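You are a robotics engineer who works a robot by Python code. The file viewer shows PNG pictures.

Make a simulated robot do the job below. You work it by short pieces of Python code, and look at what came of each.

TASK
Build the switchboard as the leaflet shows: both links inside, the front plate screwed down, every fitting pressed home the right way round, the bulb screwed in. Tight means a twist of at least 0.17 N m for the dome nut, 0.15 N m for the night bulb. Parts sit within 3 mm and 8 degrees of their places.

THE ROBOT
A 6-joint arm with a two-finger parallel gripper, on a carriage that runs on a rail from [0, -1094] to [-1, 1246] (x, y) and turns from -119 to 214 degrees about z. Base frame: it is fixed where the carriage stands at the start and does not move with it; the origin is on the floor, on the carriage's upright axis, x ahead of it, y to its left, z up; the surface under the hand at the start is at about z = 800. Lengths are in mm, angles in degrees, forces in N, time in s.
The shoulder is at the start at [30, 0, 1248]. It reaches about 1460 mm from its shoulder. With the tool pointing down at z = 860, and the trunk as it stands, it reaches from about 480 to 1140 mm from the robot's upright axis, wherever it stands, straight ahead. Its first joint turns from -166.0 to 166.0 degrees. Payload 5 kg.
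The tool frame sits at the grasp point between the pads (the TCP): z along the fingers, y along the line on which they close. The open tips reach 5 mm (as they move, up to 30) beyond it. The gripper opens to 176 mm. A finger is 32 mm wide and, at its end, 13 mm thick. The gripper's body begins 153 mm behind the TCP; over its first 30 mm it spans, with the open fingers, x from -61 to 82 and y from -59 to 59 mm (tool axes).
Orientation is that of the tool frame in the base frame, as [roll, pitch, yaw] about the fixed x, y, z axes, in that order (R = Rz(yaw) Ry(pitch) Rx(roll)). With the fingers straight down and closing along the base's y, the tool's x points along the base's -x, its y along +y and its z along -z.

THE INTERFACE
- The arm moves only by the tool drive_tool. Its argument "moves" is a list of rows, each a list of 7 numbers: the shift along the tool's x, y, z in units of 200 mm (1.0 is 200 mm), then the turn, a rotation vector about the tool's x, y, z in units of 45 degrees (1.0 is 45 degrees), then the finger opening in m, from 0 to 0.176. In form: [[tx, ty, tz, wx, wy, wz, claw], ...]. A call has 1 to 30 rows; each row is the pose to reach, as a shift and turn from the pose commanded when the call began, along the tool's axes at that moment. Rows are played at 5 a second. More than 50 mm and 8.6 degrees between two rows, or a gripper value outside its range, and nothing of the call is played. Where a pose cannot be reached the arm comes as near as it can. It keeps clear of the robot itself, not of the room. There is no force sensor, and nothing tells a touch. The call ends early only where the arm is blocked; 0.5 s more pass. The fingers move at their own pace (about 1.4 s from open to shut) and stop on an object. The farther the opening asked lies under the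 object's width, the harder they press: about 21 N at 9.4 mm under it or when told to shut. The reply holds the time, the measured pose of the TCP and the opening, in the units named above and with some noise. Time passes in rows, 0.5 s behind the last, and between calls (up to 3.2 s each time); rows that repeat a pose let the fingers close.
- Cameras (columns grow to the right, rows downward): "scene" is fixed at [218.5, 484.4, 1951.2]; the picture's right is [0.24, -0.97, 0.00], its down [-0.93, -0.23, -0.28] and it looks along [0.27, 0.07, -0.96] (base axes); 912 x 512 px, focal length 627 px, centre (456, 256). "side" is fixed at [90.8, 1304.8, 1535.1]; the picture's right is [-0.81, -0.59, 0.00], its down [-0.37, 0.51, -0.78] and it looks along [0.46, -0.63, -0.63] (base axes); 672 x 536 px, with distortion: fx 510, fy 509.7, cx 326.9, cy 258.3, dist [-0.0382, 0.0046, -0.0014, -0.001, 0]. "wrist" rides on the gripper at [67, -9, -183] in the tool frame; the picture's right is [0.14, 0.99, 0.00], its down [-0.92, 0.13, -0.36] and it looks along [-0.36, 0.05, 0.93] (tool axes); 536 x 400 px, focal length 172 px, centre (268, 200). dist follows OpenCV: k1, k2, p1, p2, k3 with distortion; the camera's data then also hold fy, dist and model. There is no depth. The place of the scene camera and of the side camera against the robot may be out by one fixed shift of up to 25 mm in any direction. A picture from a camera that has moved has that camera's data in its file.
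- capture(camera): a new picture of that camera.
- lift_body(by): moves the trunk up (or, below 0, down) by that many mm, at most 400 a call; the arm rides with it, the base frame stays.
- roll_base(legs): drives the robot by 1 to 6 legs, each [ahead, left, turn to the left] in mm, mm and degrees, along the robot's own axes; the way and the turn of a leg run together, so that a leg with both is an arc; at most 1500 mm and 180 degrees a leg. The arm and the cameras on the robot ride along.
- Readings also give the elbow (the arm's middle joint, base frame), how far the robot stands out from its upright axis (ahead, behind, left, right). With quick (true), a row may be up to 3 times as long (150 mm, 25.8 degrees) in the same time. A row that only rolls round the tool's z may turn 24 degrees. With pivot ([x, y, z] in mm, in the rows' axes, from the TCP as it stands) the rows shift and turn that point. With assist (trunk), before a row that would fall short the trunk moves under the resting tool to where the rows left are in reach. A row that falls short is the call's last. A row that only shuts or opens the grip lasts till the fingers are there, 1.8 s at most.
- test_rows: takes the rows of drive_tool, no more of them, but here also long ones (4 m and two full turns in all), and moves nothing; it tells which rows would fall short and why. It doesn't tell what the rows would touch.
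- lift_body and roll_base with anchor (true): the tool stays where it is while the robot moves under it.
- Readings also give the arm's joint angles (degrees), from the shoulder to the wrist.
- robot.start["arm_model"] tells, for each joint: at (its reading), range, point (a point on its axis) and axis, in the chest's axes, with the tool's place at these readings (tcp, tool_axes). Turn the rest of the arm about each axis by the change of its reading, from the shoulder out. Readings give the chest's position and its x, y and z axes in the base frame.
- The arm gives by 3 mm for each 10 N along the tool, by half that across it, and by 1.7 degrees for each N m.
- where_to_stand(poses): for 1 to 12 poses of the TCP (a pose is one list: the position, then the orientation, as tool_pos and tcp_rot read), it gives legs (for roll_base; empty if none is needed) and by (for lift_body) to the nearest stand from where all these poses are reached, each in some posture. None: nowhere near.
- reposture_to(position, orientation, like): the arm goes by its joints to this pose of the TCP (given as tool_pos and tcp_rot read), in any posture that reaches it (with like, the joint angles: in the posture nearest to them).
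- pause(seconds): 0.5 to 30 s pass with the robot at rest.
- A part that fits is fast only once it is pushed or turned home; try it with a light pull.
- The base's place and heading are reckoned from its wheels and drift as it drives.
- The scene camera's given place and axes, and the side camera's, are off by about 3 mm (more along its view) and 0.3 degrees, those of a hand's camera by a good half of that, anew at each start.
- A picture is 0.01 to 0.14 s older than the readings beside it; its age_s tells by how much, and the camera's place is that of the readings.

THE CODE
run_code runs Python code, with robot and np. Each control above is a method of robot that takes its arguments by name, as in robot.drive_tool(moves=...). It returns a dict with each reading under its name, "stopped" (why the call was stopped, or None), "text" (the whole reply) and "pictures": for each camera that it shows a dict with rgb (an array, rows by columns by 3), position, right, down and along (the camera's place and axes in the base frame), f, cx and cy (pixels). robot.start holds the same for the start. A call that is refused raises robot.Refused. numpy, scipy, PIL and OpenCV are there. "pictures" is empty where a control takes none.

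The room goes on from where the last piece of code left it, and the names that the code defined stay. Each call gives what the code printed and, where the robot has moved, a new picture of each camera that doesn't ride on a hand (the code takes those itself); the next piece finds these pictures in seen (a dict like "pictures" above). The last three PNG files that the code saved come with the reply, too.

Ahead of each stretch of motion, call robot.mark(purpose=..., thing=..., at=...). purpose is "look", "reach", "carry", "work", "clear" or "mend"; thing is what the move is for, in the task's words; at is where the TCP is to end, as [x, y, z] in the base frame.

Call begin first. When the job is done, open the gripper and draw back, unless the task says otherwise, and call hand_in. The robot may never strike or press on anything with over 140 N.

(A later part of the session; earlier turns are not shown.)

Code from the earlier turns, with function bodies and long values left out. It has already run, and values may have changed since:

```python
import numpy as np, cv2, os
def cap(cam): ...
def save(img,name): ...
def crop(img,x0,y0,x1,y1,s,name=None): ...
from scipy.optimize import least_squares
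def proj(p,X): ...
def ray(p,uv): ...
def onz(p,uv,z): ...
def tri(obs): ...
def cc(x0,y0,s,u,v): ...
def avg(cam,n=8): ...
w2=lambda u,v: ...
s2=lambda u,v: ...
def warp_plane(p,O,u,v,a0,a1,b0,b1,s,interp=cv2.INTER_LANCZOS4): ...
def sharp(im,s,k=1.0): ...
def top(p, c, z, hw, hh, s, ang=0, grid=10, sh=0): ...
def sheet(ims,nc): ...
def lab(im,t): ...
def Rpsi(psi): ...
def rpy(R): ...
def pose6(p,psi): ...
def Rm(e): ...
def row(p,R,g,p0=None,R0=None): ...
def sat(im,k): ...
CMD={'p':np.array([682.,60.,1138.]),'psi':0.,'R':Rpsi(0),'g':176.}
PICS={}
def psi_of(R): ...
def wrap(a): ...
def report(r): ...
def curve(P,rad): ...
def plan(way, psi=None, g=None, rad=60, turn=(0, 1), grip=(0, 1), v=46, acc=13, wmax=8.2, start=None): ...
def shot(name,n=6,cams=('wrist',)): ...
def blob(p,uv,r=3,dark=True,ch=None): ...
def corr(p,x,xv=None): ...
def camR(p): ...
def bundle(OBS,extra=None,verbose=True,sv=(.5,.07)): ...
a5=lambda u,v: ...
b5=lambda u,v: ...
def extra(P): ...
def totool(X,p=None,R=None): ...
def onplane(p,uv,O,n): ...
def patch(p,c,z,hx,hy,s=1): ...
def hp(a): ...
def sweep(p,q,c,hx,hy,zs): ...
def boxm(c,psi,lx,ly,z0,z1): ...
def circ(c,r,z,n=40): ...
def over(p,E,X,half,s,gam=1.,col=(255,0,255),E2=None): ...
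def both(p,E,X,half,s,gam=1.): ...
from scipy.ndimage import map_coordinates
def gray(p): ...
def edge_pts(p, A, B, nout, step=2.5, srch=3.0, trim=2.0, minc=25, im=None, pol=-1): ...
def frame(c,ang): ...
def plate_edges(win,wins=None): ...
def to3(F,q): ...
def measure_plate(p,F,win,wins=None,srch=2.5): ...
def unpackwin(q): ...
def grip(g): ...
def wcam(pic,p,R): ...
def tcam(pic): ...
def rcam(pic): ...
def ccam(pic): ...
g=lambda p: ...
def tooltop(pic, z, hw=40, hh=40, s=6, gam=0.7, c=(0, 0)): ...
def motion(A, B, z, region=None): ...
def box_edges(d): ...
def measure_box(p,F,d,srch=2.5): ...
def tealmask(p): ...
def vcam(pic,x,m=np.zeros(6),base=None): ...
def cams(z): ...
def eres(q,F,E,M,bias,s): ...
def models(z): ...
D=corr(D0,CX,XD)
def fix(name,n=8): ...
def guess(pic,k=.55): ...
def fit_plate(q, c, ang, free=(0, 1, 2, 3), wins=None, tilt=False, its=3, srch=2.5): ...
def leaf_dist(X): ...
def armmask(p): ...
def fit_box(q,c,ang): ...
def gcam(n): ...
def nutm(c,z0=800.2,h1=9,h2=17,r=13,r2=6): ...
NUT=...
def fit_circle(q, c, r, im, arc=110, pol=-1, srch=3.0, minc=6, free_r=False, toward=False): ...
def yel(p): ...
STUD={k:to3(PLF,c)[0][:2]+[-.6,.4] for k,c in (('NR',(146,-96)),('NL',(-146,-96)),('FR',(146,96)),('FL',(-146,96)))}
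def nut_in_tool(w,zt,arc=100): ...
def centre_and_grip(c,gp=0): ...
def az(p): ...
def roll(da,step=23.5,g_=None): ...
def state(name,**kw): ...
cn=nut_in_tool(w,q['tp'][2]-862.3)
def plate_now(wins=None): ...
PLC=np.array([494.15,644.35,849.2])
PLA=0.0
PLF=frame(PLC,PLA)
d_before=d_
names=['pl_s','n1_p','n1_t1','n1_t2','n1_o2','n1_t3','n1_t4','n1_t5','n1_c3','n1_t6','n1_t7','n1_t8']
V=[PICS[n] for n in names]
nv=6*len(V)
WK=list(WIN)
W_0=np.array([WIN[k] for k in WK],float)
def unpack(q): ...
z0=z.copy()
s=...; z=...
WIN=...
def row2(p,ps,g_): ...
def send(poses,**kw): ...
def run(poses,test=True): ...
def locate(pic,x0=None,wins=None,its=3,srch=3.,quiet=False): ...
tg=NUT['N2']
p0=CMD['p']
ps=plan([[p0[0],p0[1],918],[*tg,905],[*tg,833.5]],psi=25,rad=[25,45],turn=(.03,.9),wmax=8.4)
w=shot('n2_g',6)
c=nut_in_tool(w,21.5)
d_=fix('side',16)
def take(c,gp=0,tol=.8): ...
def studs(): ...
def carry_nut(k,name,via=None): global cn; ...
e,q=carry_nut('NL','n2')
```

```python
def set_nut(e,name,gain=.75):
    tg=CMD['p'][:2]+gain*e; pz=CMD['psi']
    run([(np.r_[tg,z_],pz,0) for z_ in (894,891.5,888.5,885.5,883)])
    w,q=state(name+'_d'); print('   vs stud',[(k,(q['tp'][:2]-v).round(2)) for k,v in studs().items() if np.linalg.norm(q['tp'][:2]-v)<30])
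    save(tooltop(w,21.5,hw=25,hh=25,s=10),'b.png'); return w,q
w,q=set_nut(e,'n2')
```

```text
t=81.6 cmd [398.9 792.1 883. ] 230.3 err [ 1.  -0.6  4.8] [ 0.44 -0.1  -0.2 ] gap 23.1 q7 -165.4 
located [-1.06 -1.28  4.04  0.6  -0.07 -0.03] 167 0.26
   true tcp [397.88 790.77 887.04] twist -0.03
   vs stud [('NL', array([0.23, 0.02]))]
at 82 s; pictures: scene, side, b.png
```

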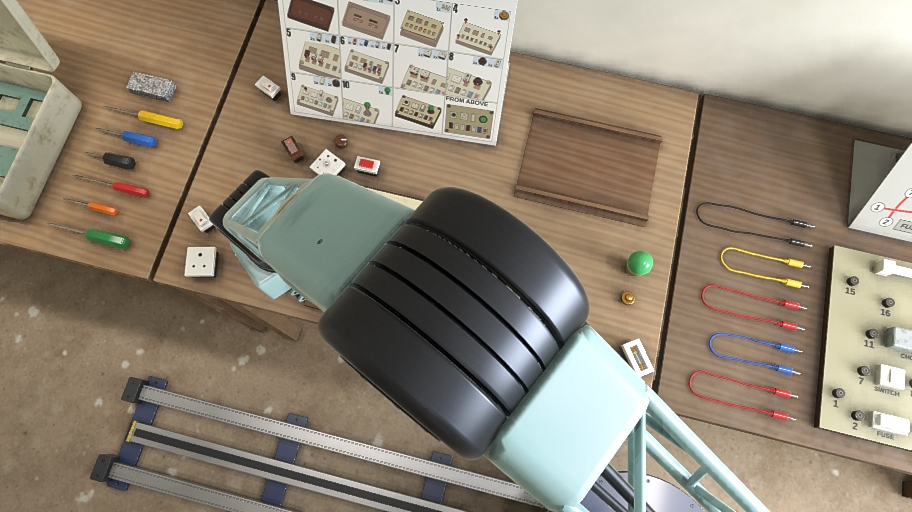

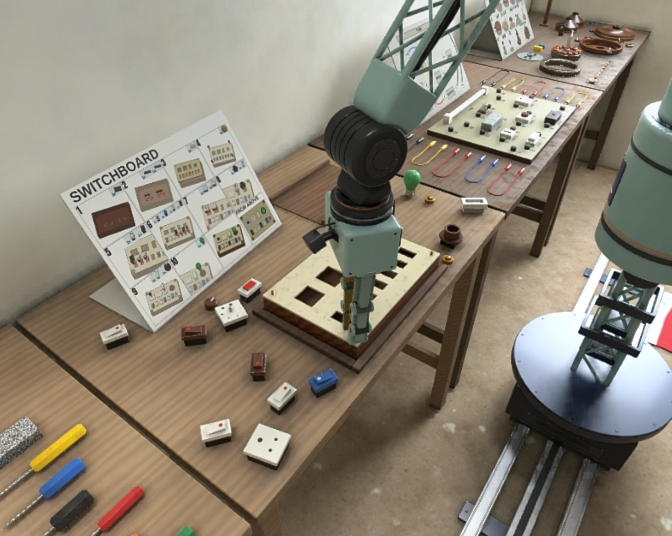

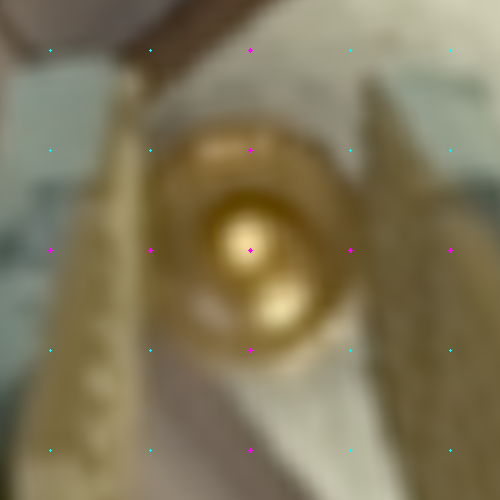

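```python
def screw1(name):
    robot.mark(purpose='work',thing='dome nut',at=[*CMD['p'][:2],882.5])
    z0=PICS[name+'_d']['cmd']['p'][2]+PICS[name+'_d']['x'][2]
    roll(-334); w,q=state(name+'_t1'); print('   sank',round(z0-q['tp'][2],2)); return z0-q['tp'][2]
def screw2(name,back=310,t1=200,t2=108):
    tg=CMD['p'][:2].copy()
    send([(np.r_[tg,884.5],CMD['psi'],32),(np.r_[tg,884.5],CMD['psi'],32)])
    roll(back); grip(0); send([(np.r_[tg,880.6],CMD['psi'],0)])
    w,q0=state(name+'_c2'); roll(-t1); w,q1=state(name+'_t2'); roll(-t2); w,q2=state(name+'_t3')
    print('   sank',round(q0['tp'][2]-q1['tp'][2],2),'thread',round(t1/120,2),'| then',round(q1['tp'][2]-q2['tp'][2],2),'thread',round(t2/120,2))
sk=screw1('n2')
if sk>2: screw2('n2')
```

```text
t=86.0 cmd [398.9 792.1 883. ] -103.7 err [0.1 0.2 1.9] [-0.17  0.14  0.2 ] gap 23.1 q7 168.6 
located [-1.3  -0.81  1.86 -0.09  0.11  0.28] 94 0.36
   true tcp [397.64 791.24 884.86] twist 0.28
   sank 2.18
t=86.6 cmd [398.9 792.1 884.5] -103.7 err [-0.1 -0.3 -0.8] [-0.07  0.12  0.1 ] gap 31.8 q7 168.7 
t=90.5 cmd [398.9 792.1 884.5] 206.3 err [-0.2 -0.3  0.8] [ 0.13 -0.04  0.5 ] gap 31.8 q7 -141.8 
t=91.3 cmd [398.9 792.1 884.5] 206.3 err [-0.  -0.2  0.6] [ 0.  0. -0.] gap 23.7 q7 -141.2 
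t=91.7 cmd [398.9 792.1 880.6] 206.3 err [-0.  -0.2  4.3] [ 0.05  0.13 -0.  ] gap 23.2 q7 -141.2 
located [-1.12 -1.23  3.59  0.22 -0.07  0.01] 253 0.31
   true tcp [397.81 790.82 884.19] twist 0.01
t=94.6 cmd [398.9 792.1 880.6] 6.3 err [-2.   0.7  2.5] [ 0.1   0.01 -0.  ] gap 23.2 q7 58.6 
located [-1.34 -1.28  2.34 -0.06  0.19  0.28] 167 0.36
   true tcp [397.6  790.77 882.94] twist 0.28
t=96.3 cmd [398.9 792.1 880.6] -101.7 err [-0.2  1.5  2.8] [ 0.24  0.16 -0.1 ] gap 23.2 q7 166.4 
located [-1.31 -1.26  1.92  0.35  0.12  0.37] 91 0.31
   true tcp [397.62 790.79 882.52] twist 0.37
   sank 1.24 thread 1.67 | then 0.43 thread 0.9
at 96 s; pictures: scene, side
```

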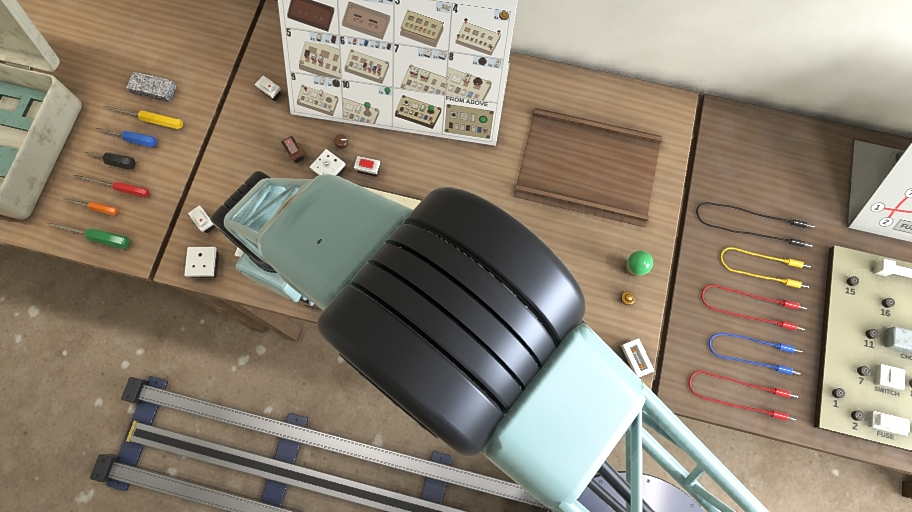

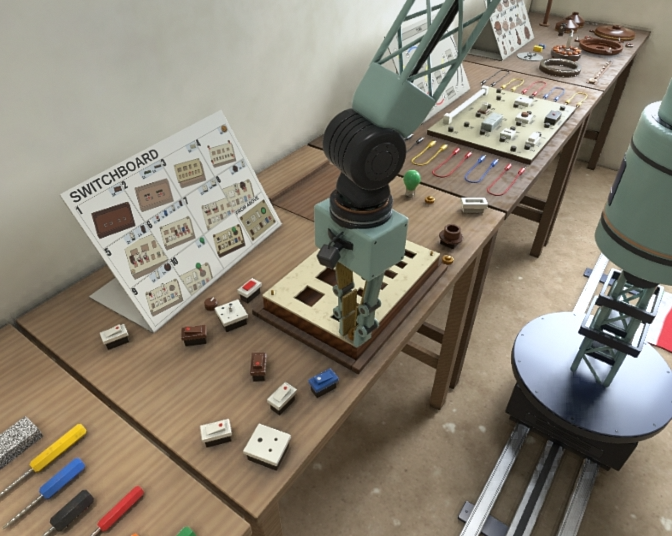

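```python
dA=fix('side',30); tg=CMD['p'][:2].copy()
send([(np.r_[tg,884.5],CMD['psi'],32),(np.r_[tg,884.5],CMD['psi'],32)])
dA2=fix('side',30); wA,q=state('n2_o3')
roll(200); grip(0); send([(np.r_[tg,880.0],CMD['psi'],0)])
w,q0=state('n2_c3'); roll(-100); w,q1=state('n2_t4'); roll(-100); w,q2=state('n2_t5')
dB=fix('side',30)
X=[*studs()['NL'],858]
save(np.hstack([over(x_,[],X,14,16,.8) for x_ in (dA,dA2,dB)]),'a.png')
print(motion(PICS['n2_t3'],w,835))
save(np.hstack([tooltop(PICS[k],21.5,hw=25,hh=25,s=8) for k in('n2_t3','n2_c3','n2_t4','n2_t5')]),'b.png')
```

```text
t=97.1 cmd [398.9 792.1 884.5] -101.7 err [1.1 0.4 0.4] [ 0.14  0.18 -0.1 ] gap 31.5 q7 166.4 
located [-0.19 -0.88 -0.02  0.17  0.23 -0.01] 92 0.3
   true tcp [398.75 791.17 884.48] twist -0.01
t=99.9 cmd [398.9 792.1 884.5] 98.3 err [-0.4  0.2  0.9] [-0.13  0.18  0.4 ] gap 31.5 q7 -33.7 
t=100.6 cmd [398.9 792.1 884.5] 98.3 err [-0.5  0.2  0.8] [-0.   0.  -0.2] gap 25.1 q7 -33.2 
t=101.1 cmd [398.9 792.1 880. ] 98.3 err [-0.5  0.2  5.2] [ 0.01 -0.1  -0.2 ] gap 25.1 q7 -33.2 
located [-1.42 -0.01  4.24 -0.23 -0.04 -0.03] 261 0.37
   true tcp [397.52 792.04 884.24] twist -0.03
t=102.8 cmd [398.9 792.1 880. ] -1.7 err [0.3 0.  2.4] [-0.19  0.21 -0.  ] gap 25.1 q7 66.5 
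located [-0.07 -1.26  2.7  -0.21  0.23  0.29] 151 0.4
   true tcp [398.87 790.79 882.7 ] twist 0.29
t=104.4 cmd [398.9 792.1 880. ] -101.7 err [-1.1 -1.1  2.9] [ 0.08 -0.12 -0.  ] gap 25.1 q7 166.5 
located [-1.67 -2.52  2.67  0.21  0.15  0.46] 93 0.39
   true tcp [397.27 789.54 882.67] twist 0.46
(array([-0.24, -1.06, -0.1 , -0.2 , -0.03,  0.03]), 103, np.float64(0.87))
at 104 s; pictures: scene, side, a.png, b.png
```

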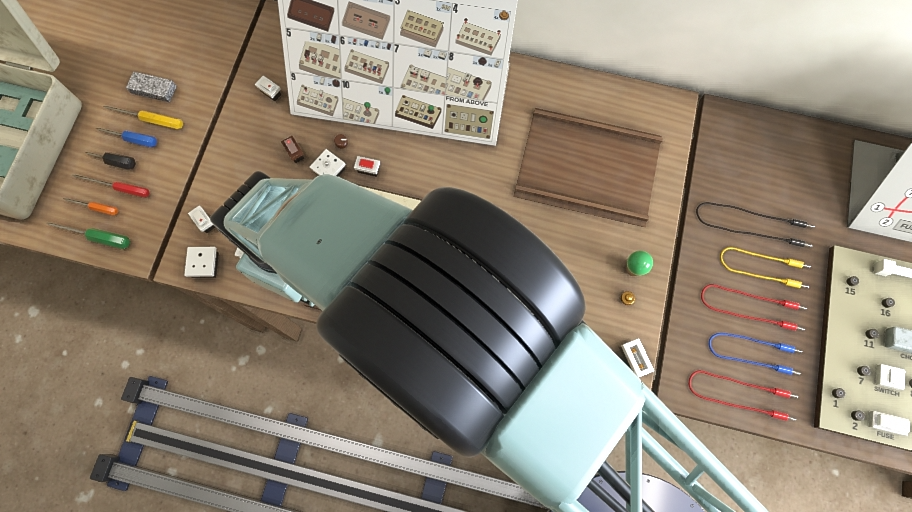

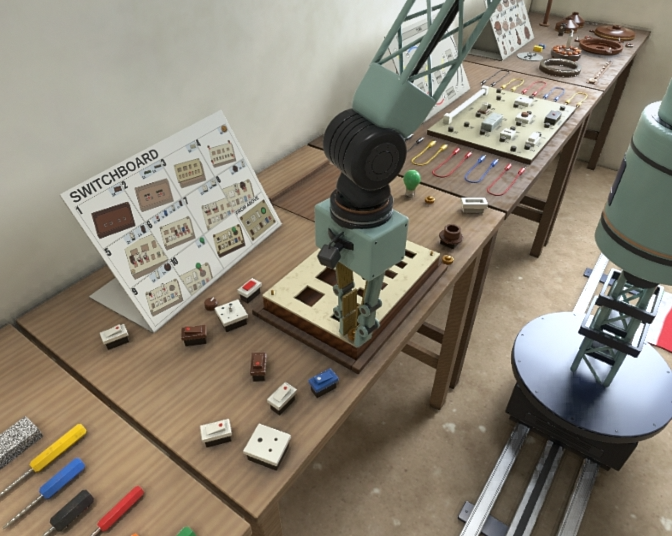

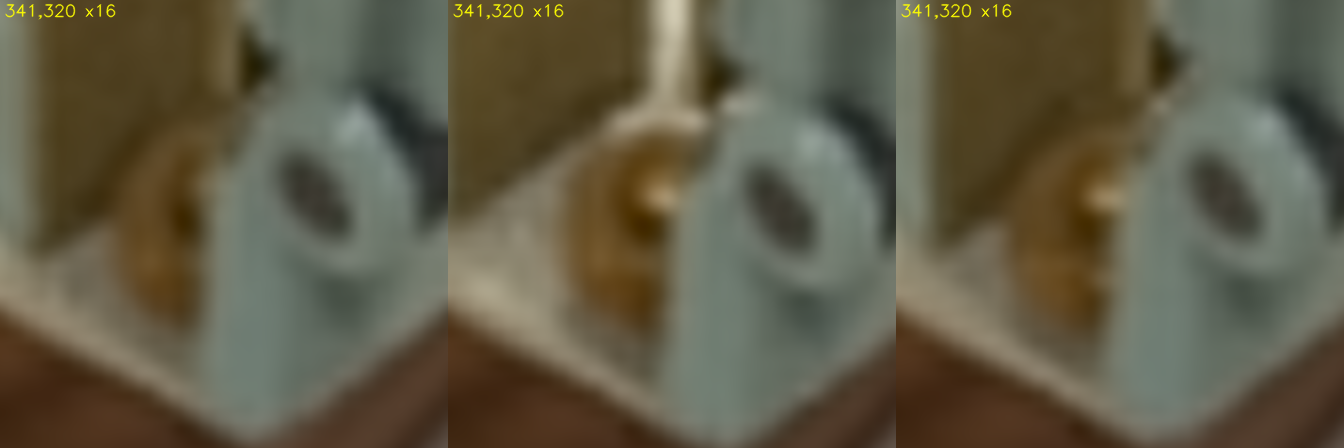

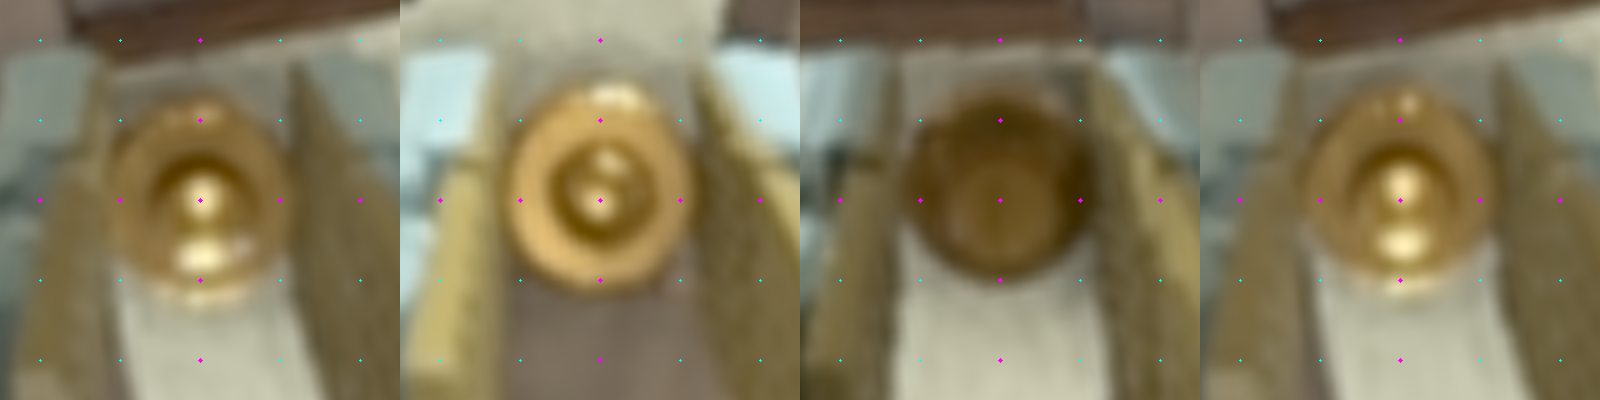

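```python
def shift(A,B,x0,y0,x1,y1,ch=None):
    a=A['rgb']@np.array(ch or [1/3]*3); b=B['rgb']@np.array(ch or [1/3]*3)
    yy,xx=np.mgrid[y0:y1,x0:x1].astype(float)
    f=lambda s: (s[2]*map_coordinates(b,[yy+s[1],xx+s[0]],order=3)+s[3]-a[y0:y1,x0:x1]).ravel()
    s=least_squares(f,[0,0,1,0],loss='soft_l1',f_scale=3); return s.x.round(2),np.std(s.fun).round(1)
print('nut low part',shift(dA,dB,346,335,353,343,[1,0,-1]),shift(dA,dB,346,335,353,343))
print('plate edge',shift(dA,dB,325,326,346,346),'knuckle',shift(dA,dB,356,325,369,338))
print('FL stud',shift(dA,dB,262,284,284,304))
save(np.hstack([crop(x_['rgb']*1.6,343,324,361,350,24) for x_ in (dA,dB)]+[crop(128+4*(dB['rgb']-dA['rgb']),343,324,361,350,24)]),'a.png')
ims=[]
for k in('n2_p','n2_c2','n2_c3','n2_t2'):
    ims.append(both(gcam(k),nutm((589.6,498.7),z0=852.5,h1=8.5,h2=16,r=12),[589.6,498.7,857],20,10,.8))
save(np.hstack(ims),'b.png')
```

```text
nut low part (array([0.32, 0.5 , 0.92, 1.1 ]), np.float64(1.2)) (array([0.37, 0.28, 0.96, 4.44]), np.float64(5.0))
plate edge (array([ 0.11,  0.04,  1.  , -0.37]), np.float64(3.0)) knuckle (array([ 0.83,  0.07,  0.99, -0.3 ]), np.float64(4.3))
FL stud (array([-0.01, -0.  ,  1.  , -0.11]), np.float64(0.6))
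at 104 s; pictures: a.png, b.png
```

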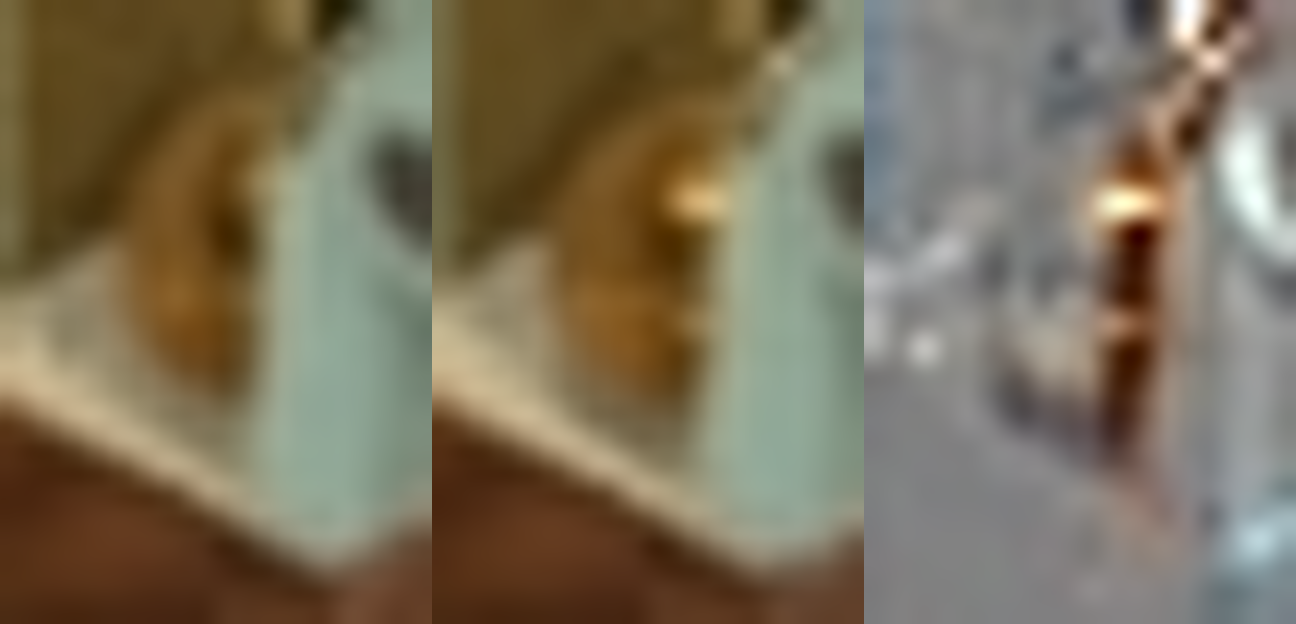

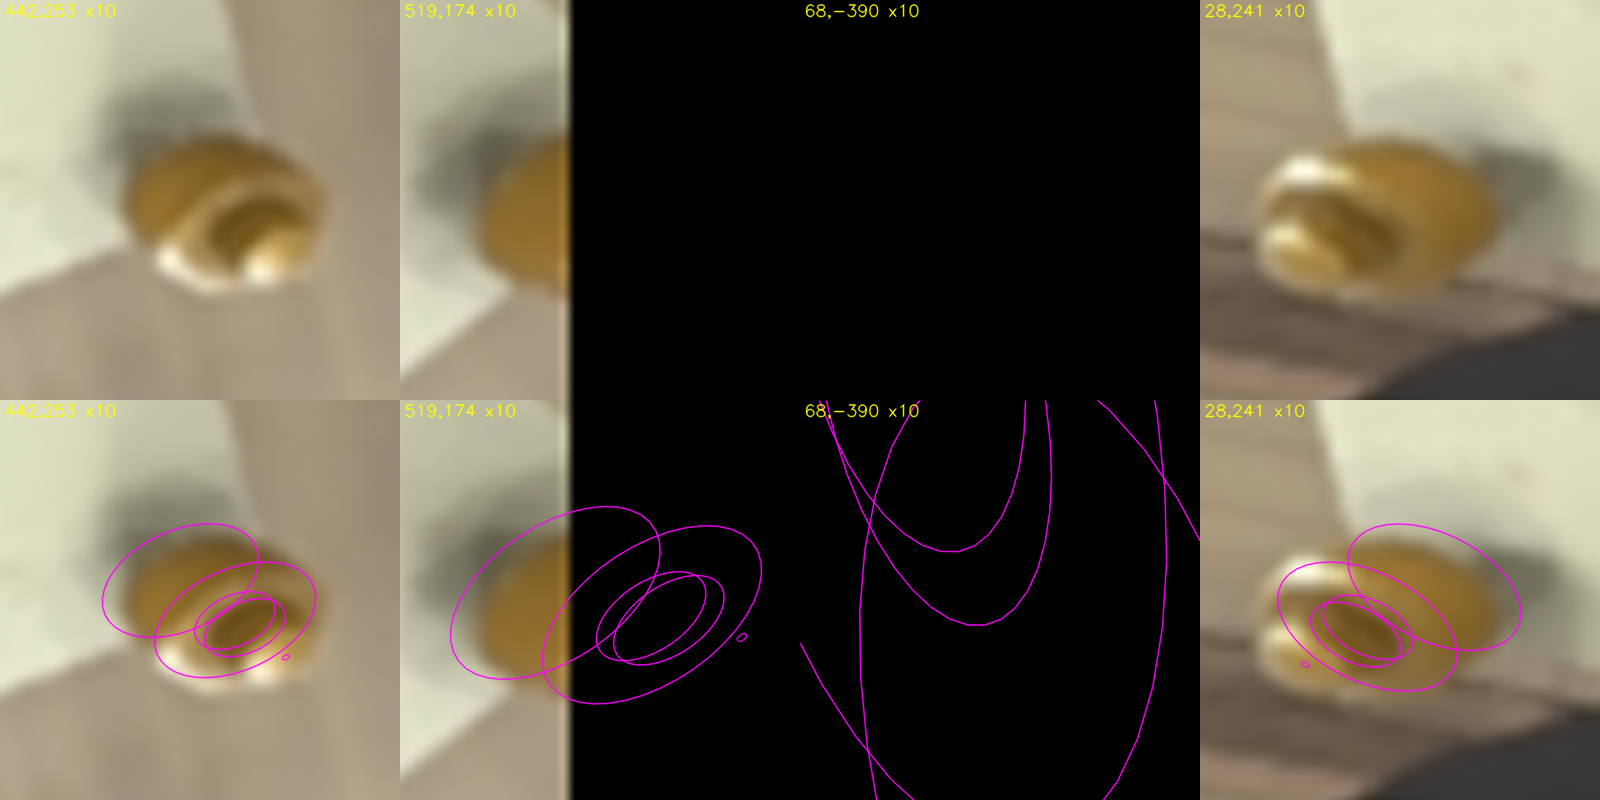

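```python
def satc(p):
    if 'sat' not in p:
        im=p['rgb']; p['sat']=200*(im[...,0]-im[...,2])/(im[...,0]+im[...,2]+20)
    return p['sat']
def nut_obs(q,c,zb,r=12.):
    # silhouette points on the lower rim (arc toward the camera)
    im=satc(q); d=(q['position']-np.r_[c,zb])[:2]; a0=np.arctan2(d[1],d[0]); out=[]
    for a in a0+np.radians(np.arange(-80,81,8)):
        n3=np.array([np.cos(a),np.sin(a),0]); C=np.r_[c,zb]
        u0,u1,u2=proj(q,[C+r*n3,C+(r+1)*n3,C+r*n3+.5*np.array([-n3[1],n3[0],0])])
        t=(u2-u0)/np.linalg.norm(u2-u0); n=np.array([-t[1],t[0]]); n*=np.sign(n@(u1-u0))
        s=np.arange(-5,5.01,.25); P=u0+s[:,None]*n-.5
        if P.min()<1 or P[:,0].max()>im.shape[1]-2 or P[:,1].max()>im.shape[0]-2: continue
        pr=map_coordinates(im,[P[:,1],P[:,0]],order=1); g_=-(pr[2:]-pr[:-2])/.5; sg=s[1:-1]; j=np.argmax(np.where(np.abs(sg)<=3.5,g_,-1e9))
        if g_[j]<8: continue
        wt=np.clip(g_-.35*g_[j],0,None)*(np.abs(sg-sg[j])<=1.5); out.append((a,u0+n*(wt@sg)/wt.sum(),n))
    return out
def nut_fit(Q,c,zb,fixxy=False):
    x=np.r_[c,zb]
    for it in range(4):
        O=[nut_obs(q,x[:2],x[2]) for q in Q]
        def f(y):
            r=[(y[:2]-c)/(.02 if fixxy else 3)]
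            for q,o in zip(Q,O):
                if not o: continue
                a=np.array([k[0] for k in o]); r.append(((np.array([k[1] for k in o])-proj(q,np.c_[y[0]+12*np.cos(a),y[1]+12*np.sin(a),np.full(len(a),y[2])]))*np.array([k[2] for k in o])).sum(1)/.3)
            return np.concatenate(r)
        s=least_squares(f,x,loss='cauchy'); x=s.x
    return x.round(2),len(s.fun),np.median(np.abs(s.fun)).round(2)
def lc(n):
    p=PICS[n]; x0=p['x'] if 'x' in p else None; return locate(p,x0=x0,quiet=True)
dN=fix('side',20); sN=fix('scene',10)
print('N2 table',nut_fit([lc(n) for n in('pl_s','n1_t1','n1_t4','n1_t5','n1_t3')],NUT['N2'],804))
print('N4 table',nut_fit([lc(n) for n in('n1_t1','n1_t4','n1_t5','n1_p')]+[gcam('lg_p')],NUT['N4'],804))
for n in('pl_s','n1_t1','n1_t4'): print(n,nut_fit([lc(n)],NUT['N2'],804,True))
for k in('N1','N2','N4'): print('side',k,nut_fit([D],NUT[k],804,True))
for n in('n2_p','n2_d','n2_t2','n2_t4'): print('FR',n,nut_fit([lc(n)],np.array([589.6,498.7]),854,True))
print('FR side',nut_fit([d_],np.array([589.6,498.7]),854,True),'before',nut_fit([d_before],np.array([589.6,498.7]),854,True))
print('NL side',[nut_fit([x_],np.array([397.7,790.8]),854,True) for x_ in (dA,dA2,dB)])
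```

```text
N2 table (array([499.05, 341.58, 804.57]), 86, np.float64(0.68))
N4 table (array([380.73, 445.26, 807.42]), 107, np.float64(0.44))
pl_s (array([498.7 , 342.1 , 804.65]), 23, np.float64(0.96))
n1_t1 (array([498.7 , 342.1 , 805.12]), 23, np.float64(0.43))
n1_t4 (array([498.7 , 342.1 , 805.89]), 23, np.float64(1.14))
side N1 (array([547.7 , 357.6 , 805.99]), 23, np.float64(0.56))
side N2 (array([498.7 , 342.1 , 805.48]), 23, np.float64(11.34))
side N4 (array([380.  , 444.9 , 805.31]), 23, np.float64(0.15))
FR n2_p (array([589.6 , 498.7 , 855.72]), 23, np.float64(0.89))
FR n2_d (array([589.6 , 498.7 , 855.53]), 23, np.float64(1.14))
FR n2_t2 (array([589.6 , 498.7 , 855.67]), 23, np.float64(0.66))
FR n2_t4 (array([589.6, 498.7, 854. ]), 2, np.float64(0.0))
FR side (array([589.6, 498.7, 856.6]), 23, np.float64(0.67)) before (array([589.6 , 498.7 , 857.06]), 23, np.float64(0.81))
NL side [(array([397.7 , 790.8 , 855.14]), 11, np.float64(0.11)), (array([397.7 , 790.8 , 855.52]), 12, np.float64(0.11)), (array([397.7 , 790.8 , 854.99]), 12, np.float64(0.2))]
at 104 s; pictures: none, as the robot has not moved
```

```python
SP={'FR':np.array([589.6,498.7]),'NL':np.array([397.7,790.8])}; SD={}
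def rim(k,name):
    d=fix('side',24); SD[name]=d; o=nut_fit([d],SP[k],855,True); print('   rim',name,o[0][2],o[1:]); return d
def regrip(back,z_=883.):
    tg=CMD['p'][:2].copy()
    send([(np.r_[tg,z_],CMD['psi'],32),(np.r_[tg,z_],CMD['psi'],32)]); roll(back); grip(0)
regrip(331)
roll(121-CMD['psi']); rim('NL','a'); state('n2_t6')
roll(-180); rim('NL','b'); state('n2_t7')
roll(-44); rim('NL','c'); state('n2_t8')
save(np.hstack([over(SD[k],[],[*SP['NL'],858],13,16,.7) for k in 'abc']),'a.png')
print(shift(SD['a'],SD['b'],349,336,360,344,[1,0,-1]),shift(dB,SD['c'],346,335,353,343,[1,0,-1]))
```

```text
t=105.2 cmd [398.9 792.1 883. ] -101.7 err [-0.2  0.3  0.8] [ 0.08 -0.12 -0.  ] gap 31.8 q7 166.6 
t=109.4 cmd [398.9 792.1 883. ] 229.3 err [-0.  -0.2  0. ] [-0.12 -0.29  0.2 ] gap 31.8 q7 -164.0 
t=110.0 cmd [398.9 792.1 883. ] 229.3 err [ 0.8  0.8 -0.5] [-0.05 -0.22  0.2 ] gap 24.3 q7 -164.1 
t=111.7 cmd [398.9 792.1 883. ] 121.0 err [ 1.6 -0.4  0.1] [ 0.09  0.05 -0.1 ] gap 24.3 q7 -56.0 
   rim a 855.14 (23, np.float64(1.02))
located [-1.46 -0.7  -0.34 -0.11  0.01  0.56] 243 0.2
   true tcp [397.48 791.35 882.66] twist 0.56
t=114.3 cmd [398.9 792.1 883. ] -59.0 err [-0.8  0.8 -1.1] [ 0.09  0.05 -0.1 ] gap 23.5 q7 124.0 
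   rim b 854.24 (23, np.float64(0.77))
located [-1.66 -1.09 -1.48  0.01  0.11  0.49] 49 0.17
   true tcp [397.28 790.97 881.52] twist 0.49
t=115.2 cmd [398.9 792.1 883. ] -103.0 err [-0.3  0.6 -1.2] [ 0.19 -0.05 -0.2 ] gap 23.5 q7 168.1 
   rim c 853.54 (10, np.float64(0.11))
located [-1.37 -0.85 -1.17  0.37  0.01  0.63] 93 0.34
   true tcp [397.56 791.2  881.83] twist 0.63
(array([-0.03,  0.41,  1.03, -0.23]), np.float64(1.3)) (array([-0.45, -0.15,  1.18, -4.11]), np.float64(1.8))
at 115 s; pictures: scene, side, a.png
```

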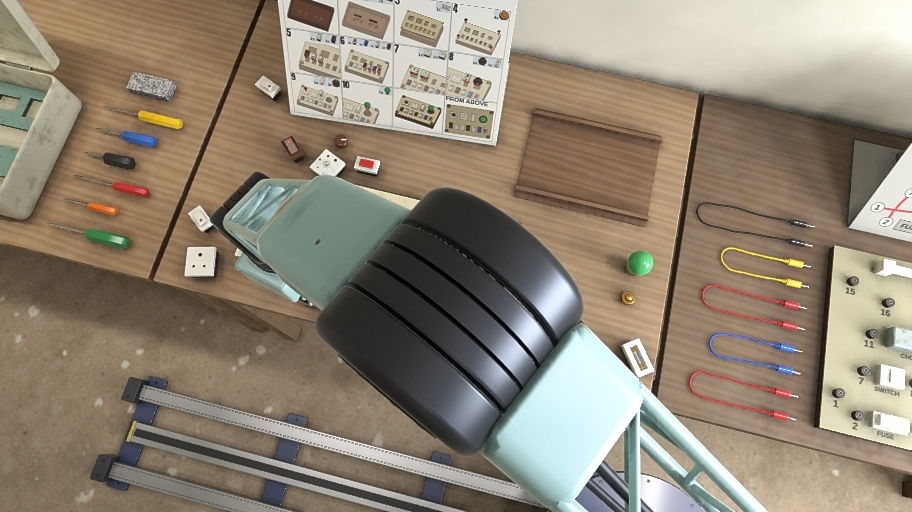

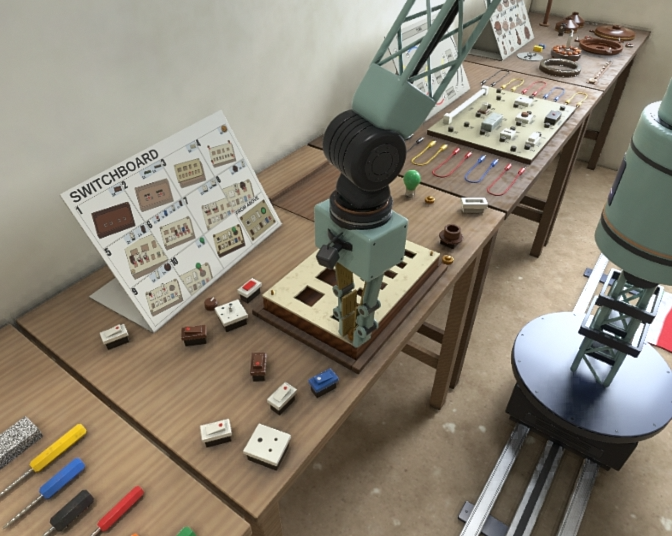

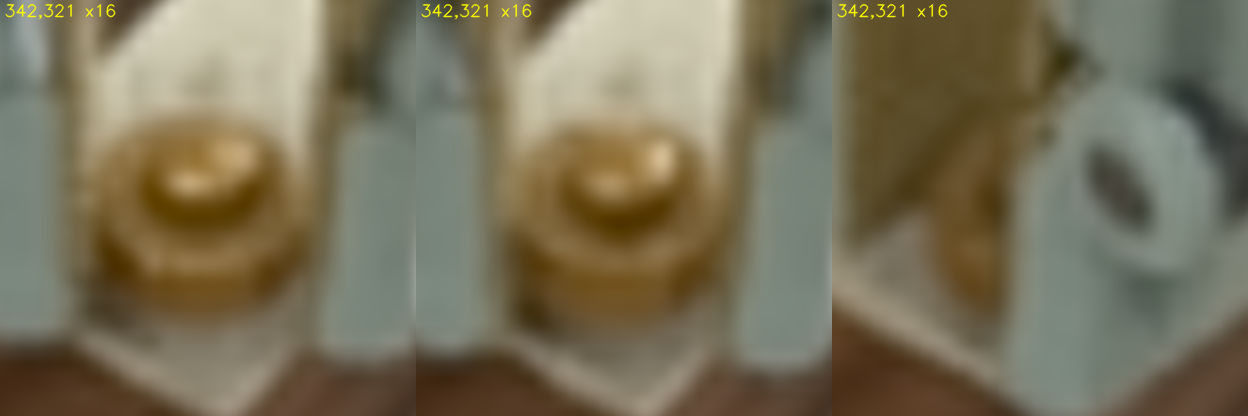

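```python
regrip(224,882.5)
rim('NL','d'); state('n2_c5')
roll(-180); rim('NL','e'); state('n2_t9')
save(np.hstack([over(SD[k],[],[*SP['NL'],858],12,16,.7) for k in 'abde']),'a.png')
for k in 'bde': print(k,shift(SD['a'],SD[k],349,336,360,344,[1,0,-1]),shift(SD['a'],SD[k],349,326,360,337,[1,0,-1]),shift(SD['a'],SD[k],348,342,361,350))
```

```text
t=115.9 cmd [398.9 792.1 882.5] -103.0 err [-0.2 -0.7 -0.3] [-0.02 -0.1   0.1 ] gap 31.5 q7 168.1 
t=119.0 cmd [398.9 792.1 882.5] 121.0 err [-0.8  0.   1.4] [-0.05  0.09  0.1 ] gap 31.5 q7 -56.2 
t=119.5 cmd [398.9 792.1 882.5] 121.0 err [-0.7  0.   1.4] [-0.05  0.09  0.1 ] gap 23.2 q7 -56.2 
   rim d 854.25 (23, np.float64(0.26))
located [-1.3  -0.9  -0.22 -0.08  0.06  0.24] 242 0.19
   true tcp [397.64 791.15 882.28] twist 0.24
t=122.2 cmd [398.9 792.1 882.5] -59.0 err [ 0.5  0.2 -1.1] [-0.09 -0.05  0.  ] gap 23.2 q7 123.9 
   rim e 853.91 (23, np.float64(1.81))
located [-0.99 -2.07 -1.92 -0.05  0.02  0.34] 47 0.2
   true tcp [397.94 789.98 880.58] twist 0.34
b (array([-0.03,  0.41,  1.03, -0.23]), np.float64(1.3)) (array([ 0.21,  0.1 ,  1.06, -1.78]), np.float64(1.6)) (array([ 0.3 ,  0.2 ,  1.09, -2.47]), np.float64(5.8))
d (array([0.6 , 0.45, 1.01, 0.71]), np.float64(0.9)) (array([0.85, 0.23, 1.01, 0.08]), np.float64(1.7)) (array([ 0.6 ,  0.1 ,  1.14, -3.54]), np.float64(5.6))
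e (array([-0.09,  0.43,  1.06, -2.48]), np.float64(1.0)) (array([ 0.04,  0.4 ,  1.07, -2.52]), np.float64(1.8)) (array([-0.05,  0.05,  1.07, -1.63]), np.float64(3.5))
at 122 s; pictures: scene, side, a.png
```

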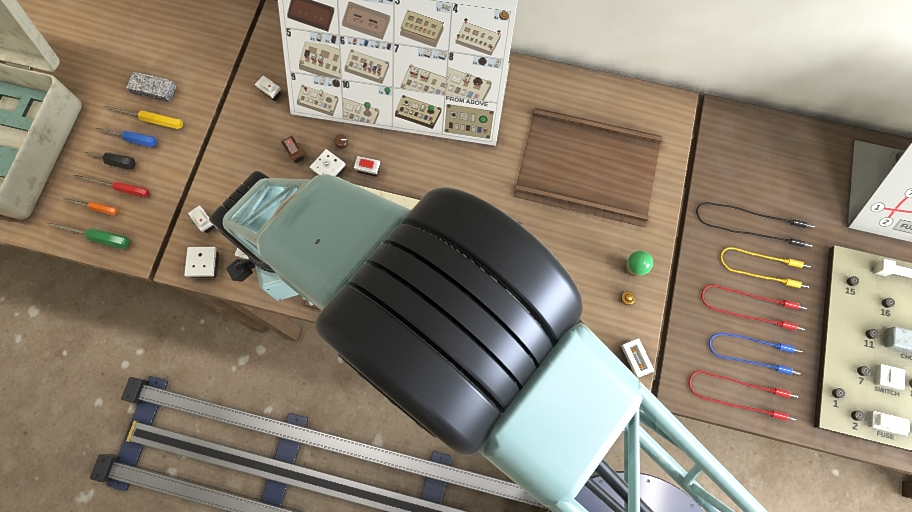

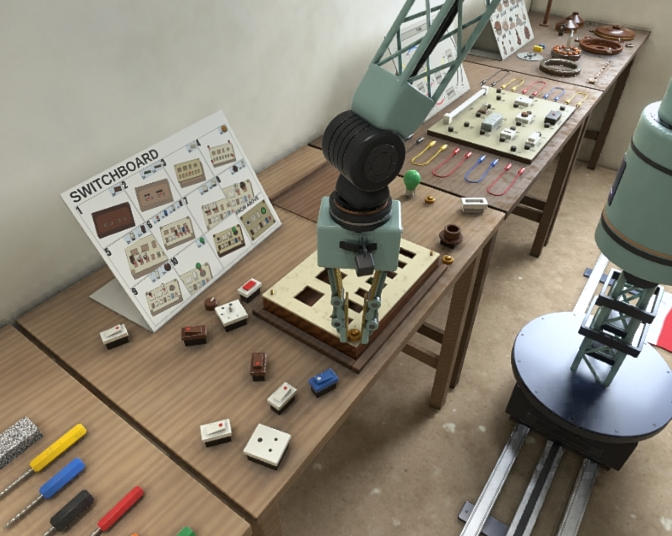

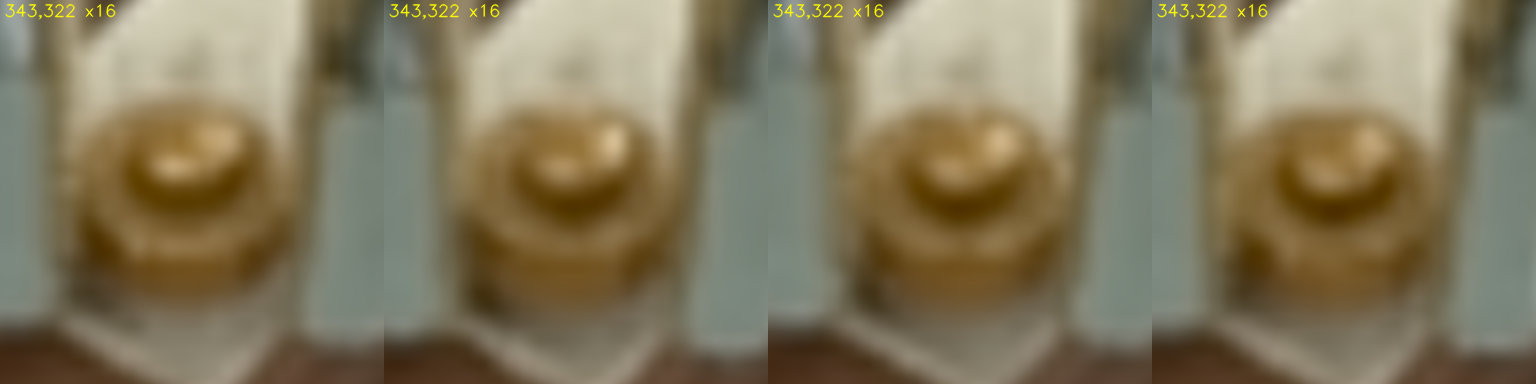

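```python
def lin(p): return {'rgb':255*(p['rgb']/255)**1.0}
for k in 'bde':
    A,B=SD['a'],SD[k]
    print(k,'win reg',shift(A,B,293,284,326,306)[0][:2],'FLcorner',shift(A,B,261,284,285,305)[0][:2],'NRcorner',shift(A,B,415,245,442,268)[0][:2],'near edge',shift(A,B,385,296,405,318)[0][:2],'left edge',shift(A,B,305,316,330,338)[0][:2])
    print('   nut top',shift(A,B,350,326,359,331,[1,0,-1])[0][:2],'dome ring',shift(A,B,350,332,359,338)[0][:2],'rim',shift(A,B,350,338,359,343,[1,0,-1])[0][:2],'knuckle L',shift(A,B,331,316,346,342)[0][:2],'knuckle R',shift(A,B,364,316,379,345)[0][:2])
save(np.hstack([crop(SD[k]['rgb']*1.3,330,305,380,355,8) for k in 'abde']),'a.png')
```

```text
b win reg [0.15 0.07] FLcorner [0.17 0.08] NRcorner [ 0.04 -0.02] near edge [ 0.15 -0.01] left edge [0.2  0.04]
   nut top [0.11 0.1 ] dome ring [0.25 0.17] rim [-0.07  0.39] knuckle L [0.59 0.59] knuckle R [-0.09  0.53]
d win reg [0.36 0.12] FLcorner [0.41 0.19] NRcorner [ 0.12 -0.11] near edge [ 0.41 -0.15] left edge [0.48 0.09]
   nut top [0.84 0.26] dome ring [0.64 0.25] rim [0.57 0.44] knuckle L [0.86 0.1 ] knuckle R [0.29 0.08]
e win reg [-0.01 -0.  ] FLcorner [-0.01  0.01] NRcorner [-0.02 -0.01] near edge [-0.09  0.07] left edge [-0.03 -0.02]
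   nut top [0.06 0.43] dome ring [-0.02  0.43] rim [-0.1   0.37] knuckle L [0.24 0.26] knuckle R [-0.4   0.44]
at 122 s; pictures: a.png
```

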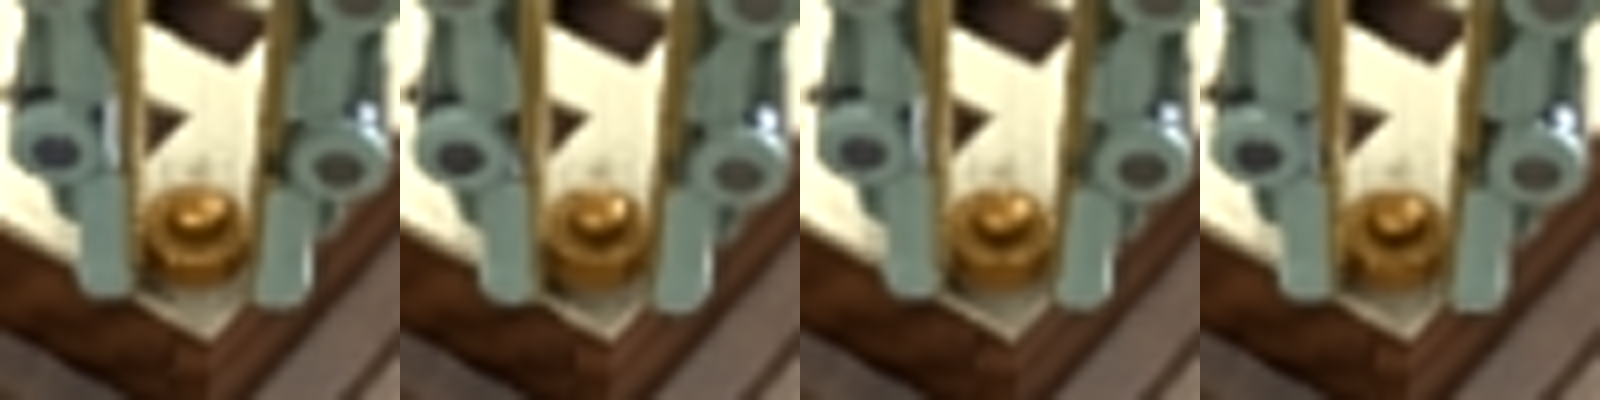

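```python
def regs(A,B):
    print('   plate',shift(A,B,385,296,405,318)[0][:2],shift(A,B,305,316,330,338)[0][:2],'nut top',shift(A,B,350,326,359,331,[1,0,-1])[0][:2],'dome',shift(A,B,350,332,359,338)[0][:2],'rim',shift(A,B,350,338,359,343,[1,0,-1])[0][:2],'knuckles',shift(A,B,331,316,346,342)[0][:2],shift(A,B,364,316,379,345)[0][:2])
regrip(289,882.5); state('n2_c6')
roll(-289); rim('NL','f'); state('n2_t10')
regs(SD['e'],SD['f']); regs(SD['a'],SD['f'])
save(np.hstack([over(SD[k],[],[*SP['NL'],858],12,16,.7) for k in 'adef']),'a.png')
```

```text
t=123.2 cmd [398.9 792.1 882.5] -59.0 err [ 0.3 -0.5  0.7] [ 0.05 -0.09  0.  ] gap 31.5 q7 123.9 
t=127.1 cmd [398.9 792.1 882.5] 230.0 err [ 0.6 -0.3  1.6] [-0.08  0.06  0.  ] gap 31.5 q7 -165.1 
t=127.8 cmd [398.9 792.1 882.5] 230.0 err [ 0.8 -0.5  1.4] [-0.08  0.06  0.1 ] gap 25.1 q7 -165.2 
located [-2.21 -2.47 -0.25  0.23  0.    0.46] 172 0.28
   true tcp [396.73 789.58 882.25] twist 0.46
t=131.6 cmd [398.9 792.1 882.5] -59.0 err [ 1.1 -0.3  1.1] [ 0.05 -0.09  0.1 ] gap 25.1 q7 124.1 
   rim f 853.4 (23, np.float64(1.76))
located [-0.71 -2.56 -0.92  0.03 -0.02  1.41] 51 0.16
   true tcp [398.23 789.49 881.58] twist 1.41
   plate [ 0.17 -0.17] [0.07 0.03] nut top [0.04 0.08] dome [0.15 0.13] rim [0.04 0.2 ] knuckles [-0.28 -0.18] [ 0.76 -0.69]
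   plate [ 0.18 -0.21] [ 0.02 -0.  ] nut top [0.15 0.53] dome [0.11 0.56] rim [-0.05  0.54] knuckles [-0.02  0.09] [ 0.41 -0.23]
at 132 s; pictures: scene, side, a.png
```

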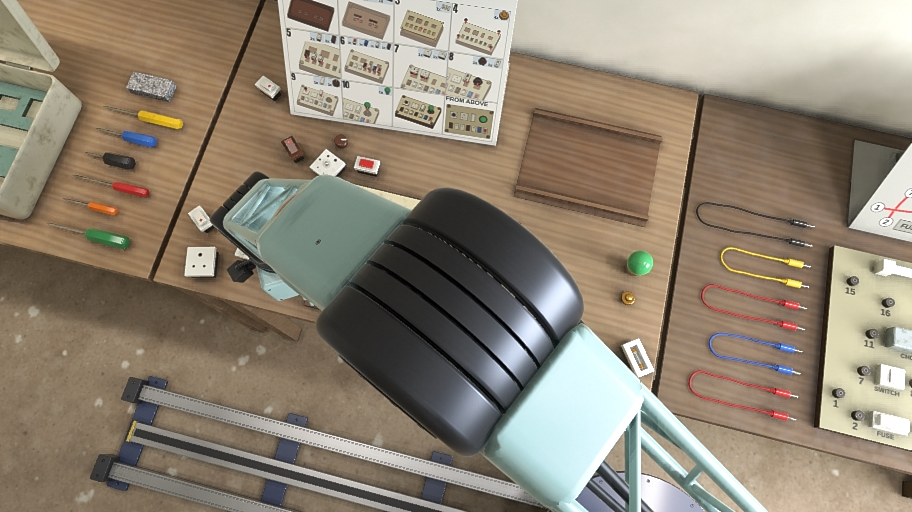

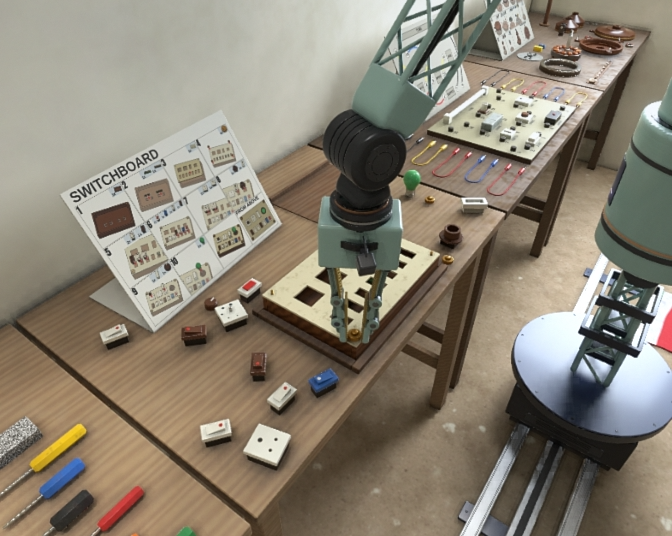

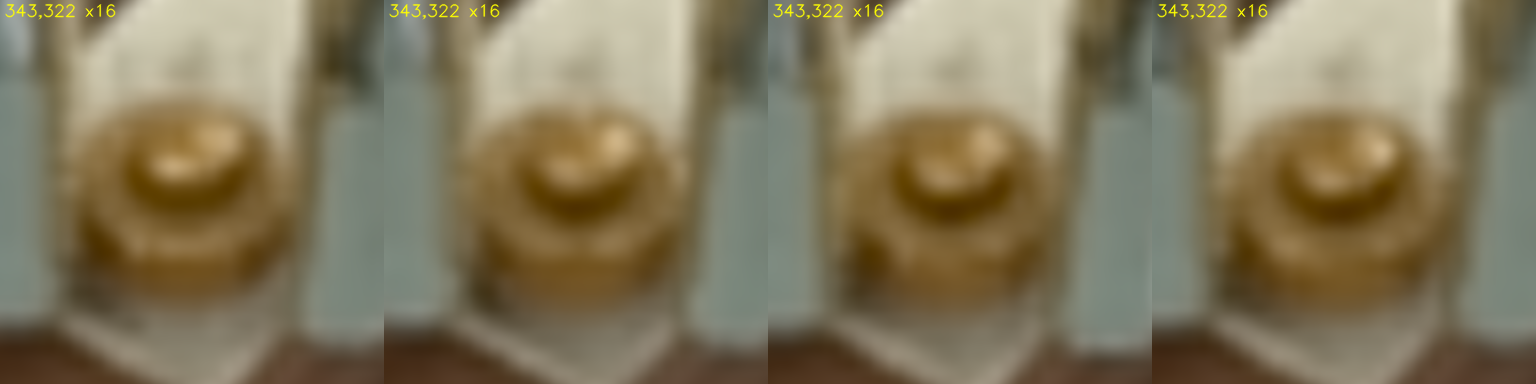

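```python
off=lambda X: ~((np.abs(X[:,0]-494)<135)&(np.abs(X[:,1]-644)<185))
print('e->f',motion(PICS['n2_t9'],PICS['n2_t10'],820,off))
robot.mark(purpose='clear',thing='dome nut',at=list(CMD['p']))
grip(35); w,q=state('n2_r'); print('spring-back',motion(PICS['n2_t10'],w,820,off))
plate_now()
```

```text
e->f (array([ 0.22, -0.78,  0.75,  0.03, -0.11,  1.1 ]), 78, np.float64(0.77))
t=132.1 cmd [398.9 792.1 882.5] -59.0 err [ 1.1  0.3 -0.5] [-0.12 -0.19  0.  ] gap 34.9 q7 124.4 
located [-1.04 -2.16 -0.63 -0.13 -0.04  0.25] 63 0.19
   true tcp [397.89 789.89 881.87] twist 0.25
spring-back (array([-0.12,  0.37,  0.45, -0.33,  0.05, -1.12]), 82, np.float64(1.1))
scene [494.44 645.28 849.2   -0.22] 23 0.89
side [494.39 645.03 849.2   -0.29] 116 0.6
at 132 s; pictures: scene, side
```

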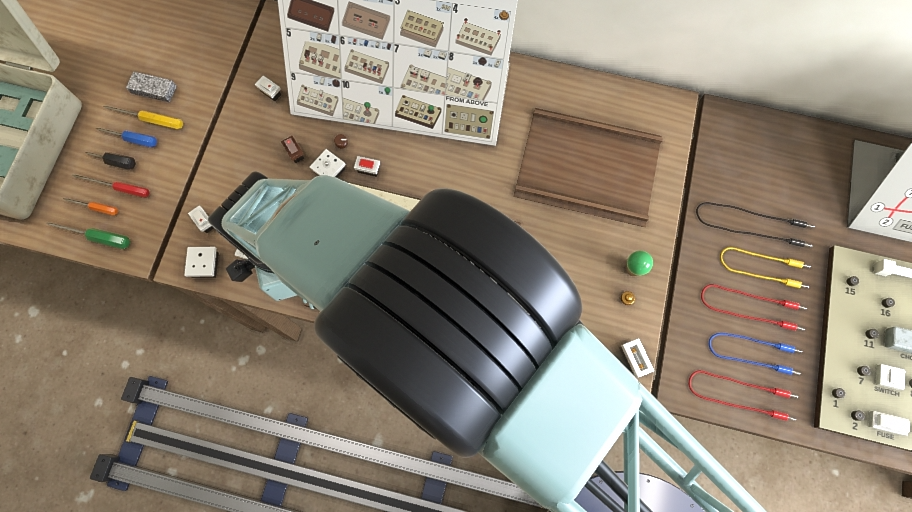

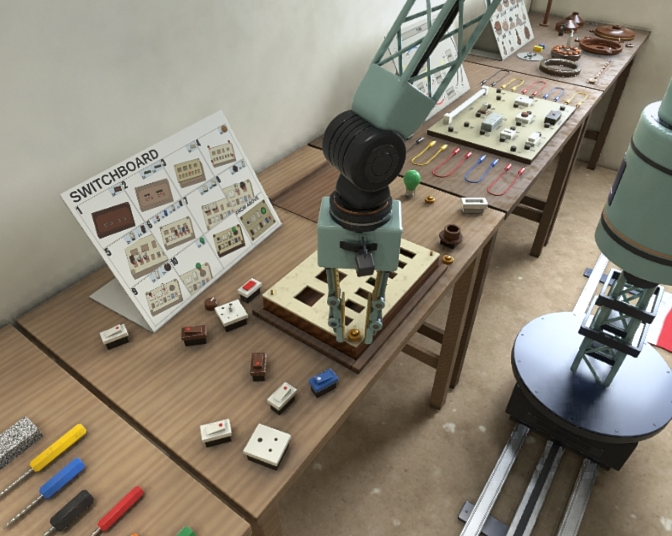

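```python
def setplate(c,a):
    global PLC,PLA,PLF
    PLC=np.array([c[0],c[1],849.2]); PLA=float(a); PLF=frame(PLC,PLA)
setplate((494.4,645.1),-.27)
def wound(way,psi,g_=None,**kw):
    # a path that fits one call; what it cannot turn on the way is rolled in its first rows
    pre=[]; a=CMD['psi']
    while True:
        ps=plan(way,psi=psi,g=g_,start=(CMD['p'],a,CMD['g']),wmax=8.45,**kw)
        if len(pre)+len(ps)<=30: return pre+ps
        a+=np.sign(psi-a)*(14 if not pre else 23); pre.append((CMD['p'].copy(),a,CMD['g']))
tg=studs()['FR']; p0=CMD['p']; pz=az(tg)+167
robot.mark(purpose='reach',thing='dome nut',at=[*tg,883.5])
ps=wound([[p0[0],p0[1],915],[*tg,915],[*tg,883.5]],pz,rad=18,turn=(0,1)); print(len(ps),[round(x_[1]) for x_ in ps[:5]])
run(ps)
w,q=state('n1_g4'); c=nut_in_tool(w,q['tp'][2]-863.)
save(tooltop(w,21.5,hw=25,hh=25,s=10),'b.png'); plate_now()
```

```text
30 [-45, -22, 1, 24, 24]
t=138.7 cmd [589.2 499.  883.5] 207.3 err [-0.1 -1.2  2.6] [ 0.04  0.13 -0.06] gap 34.9 q7 -165.6 
located [-0.66 -1.72  1.09 -0.02  0.11 -0.  ] 219 0.26
   true tcp [588.55 497.33 884.59] twist -0.0
nut [ 1.84 -0.89 21.59] 41 0.49
scene [494.81 644.68 849.2   -0.16] 238 0.36
side [494.49 644.92 849.2   -0.27] 174 0.47
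at 139 s; pictures: scene, side, b.png
```

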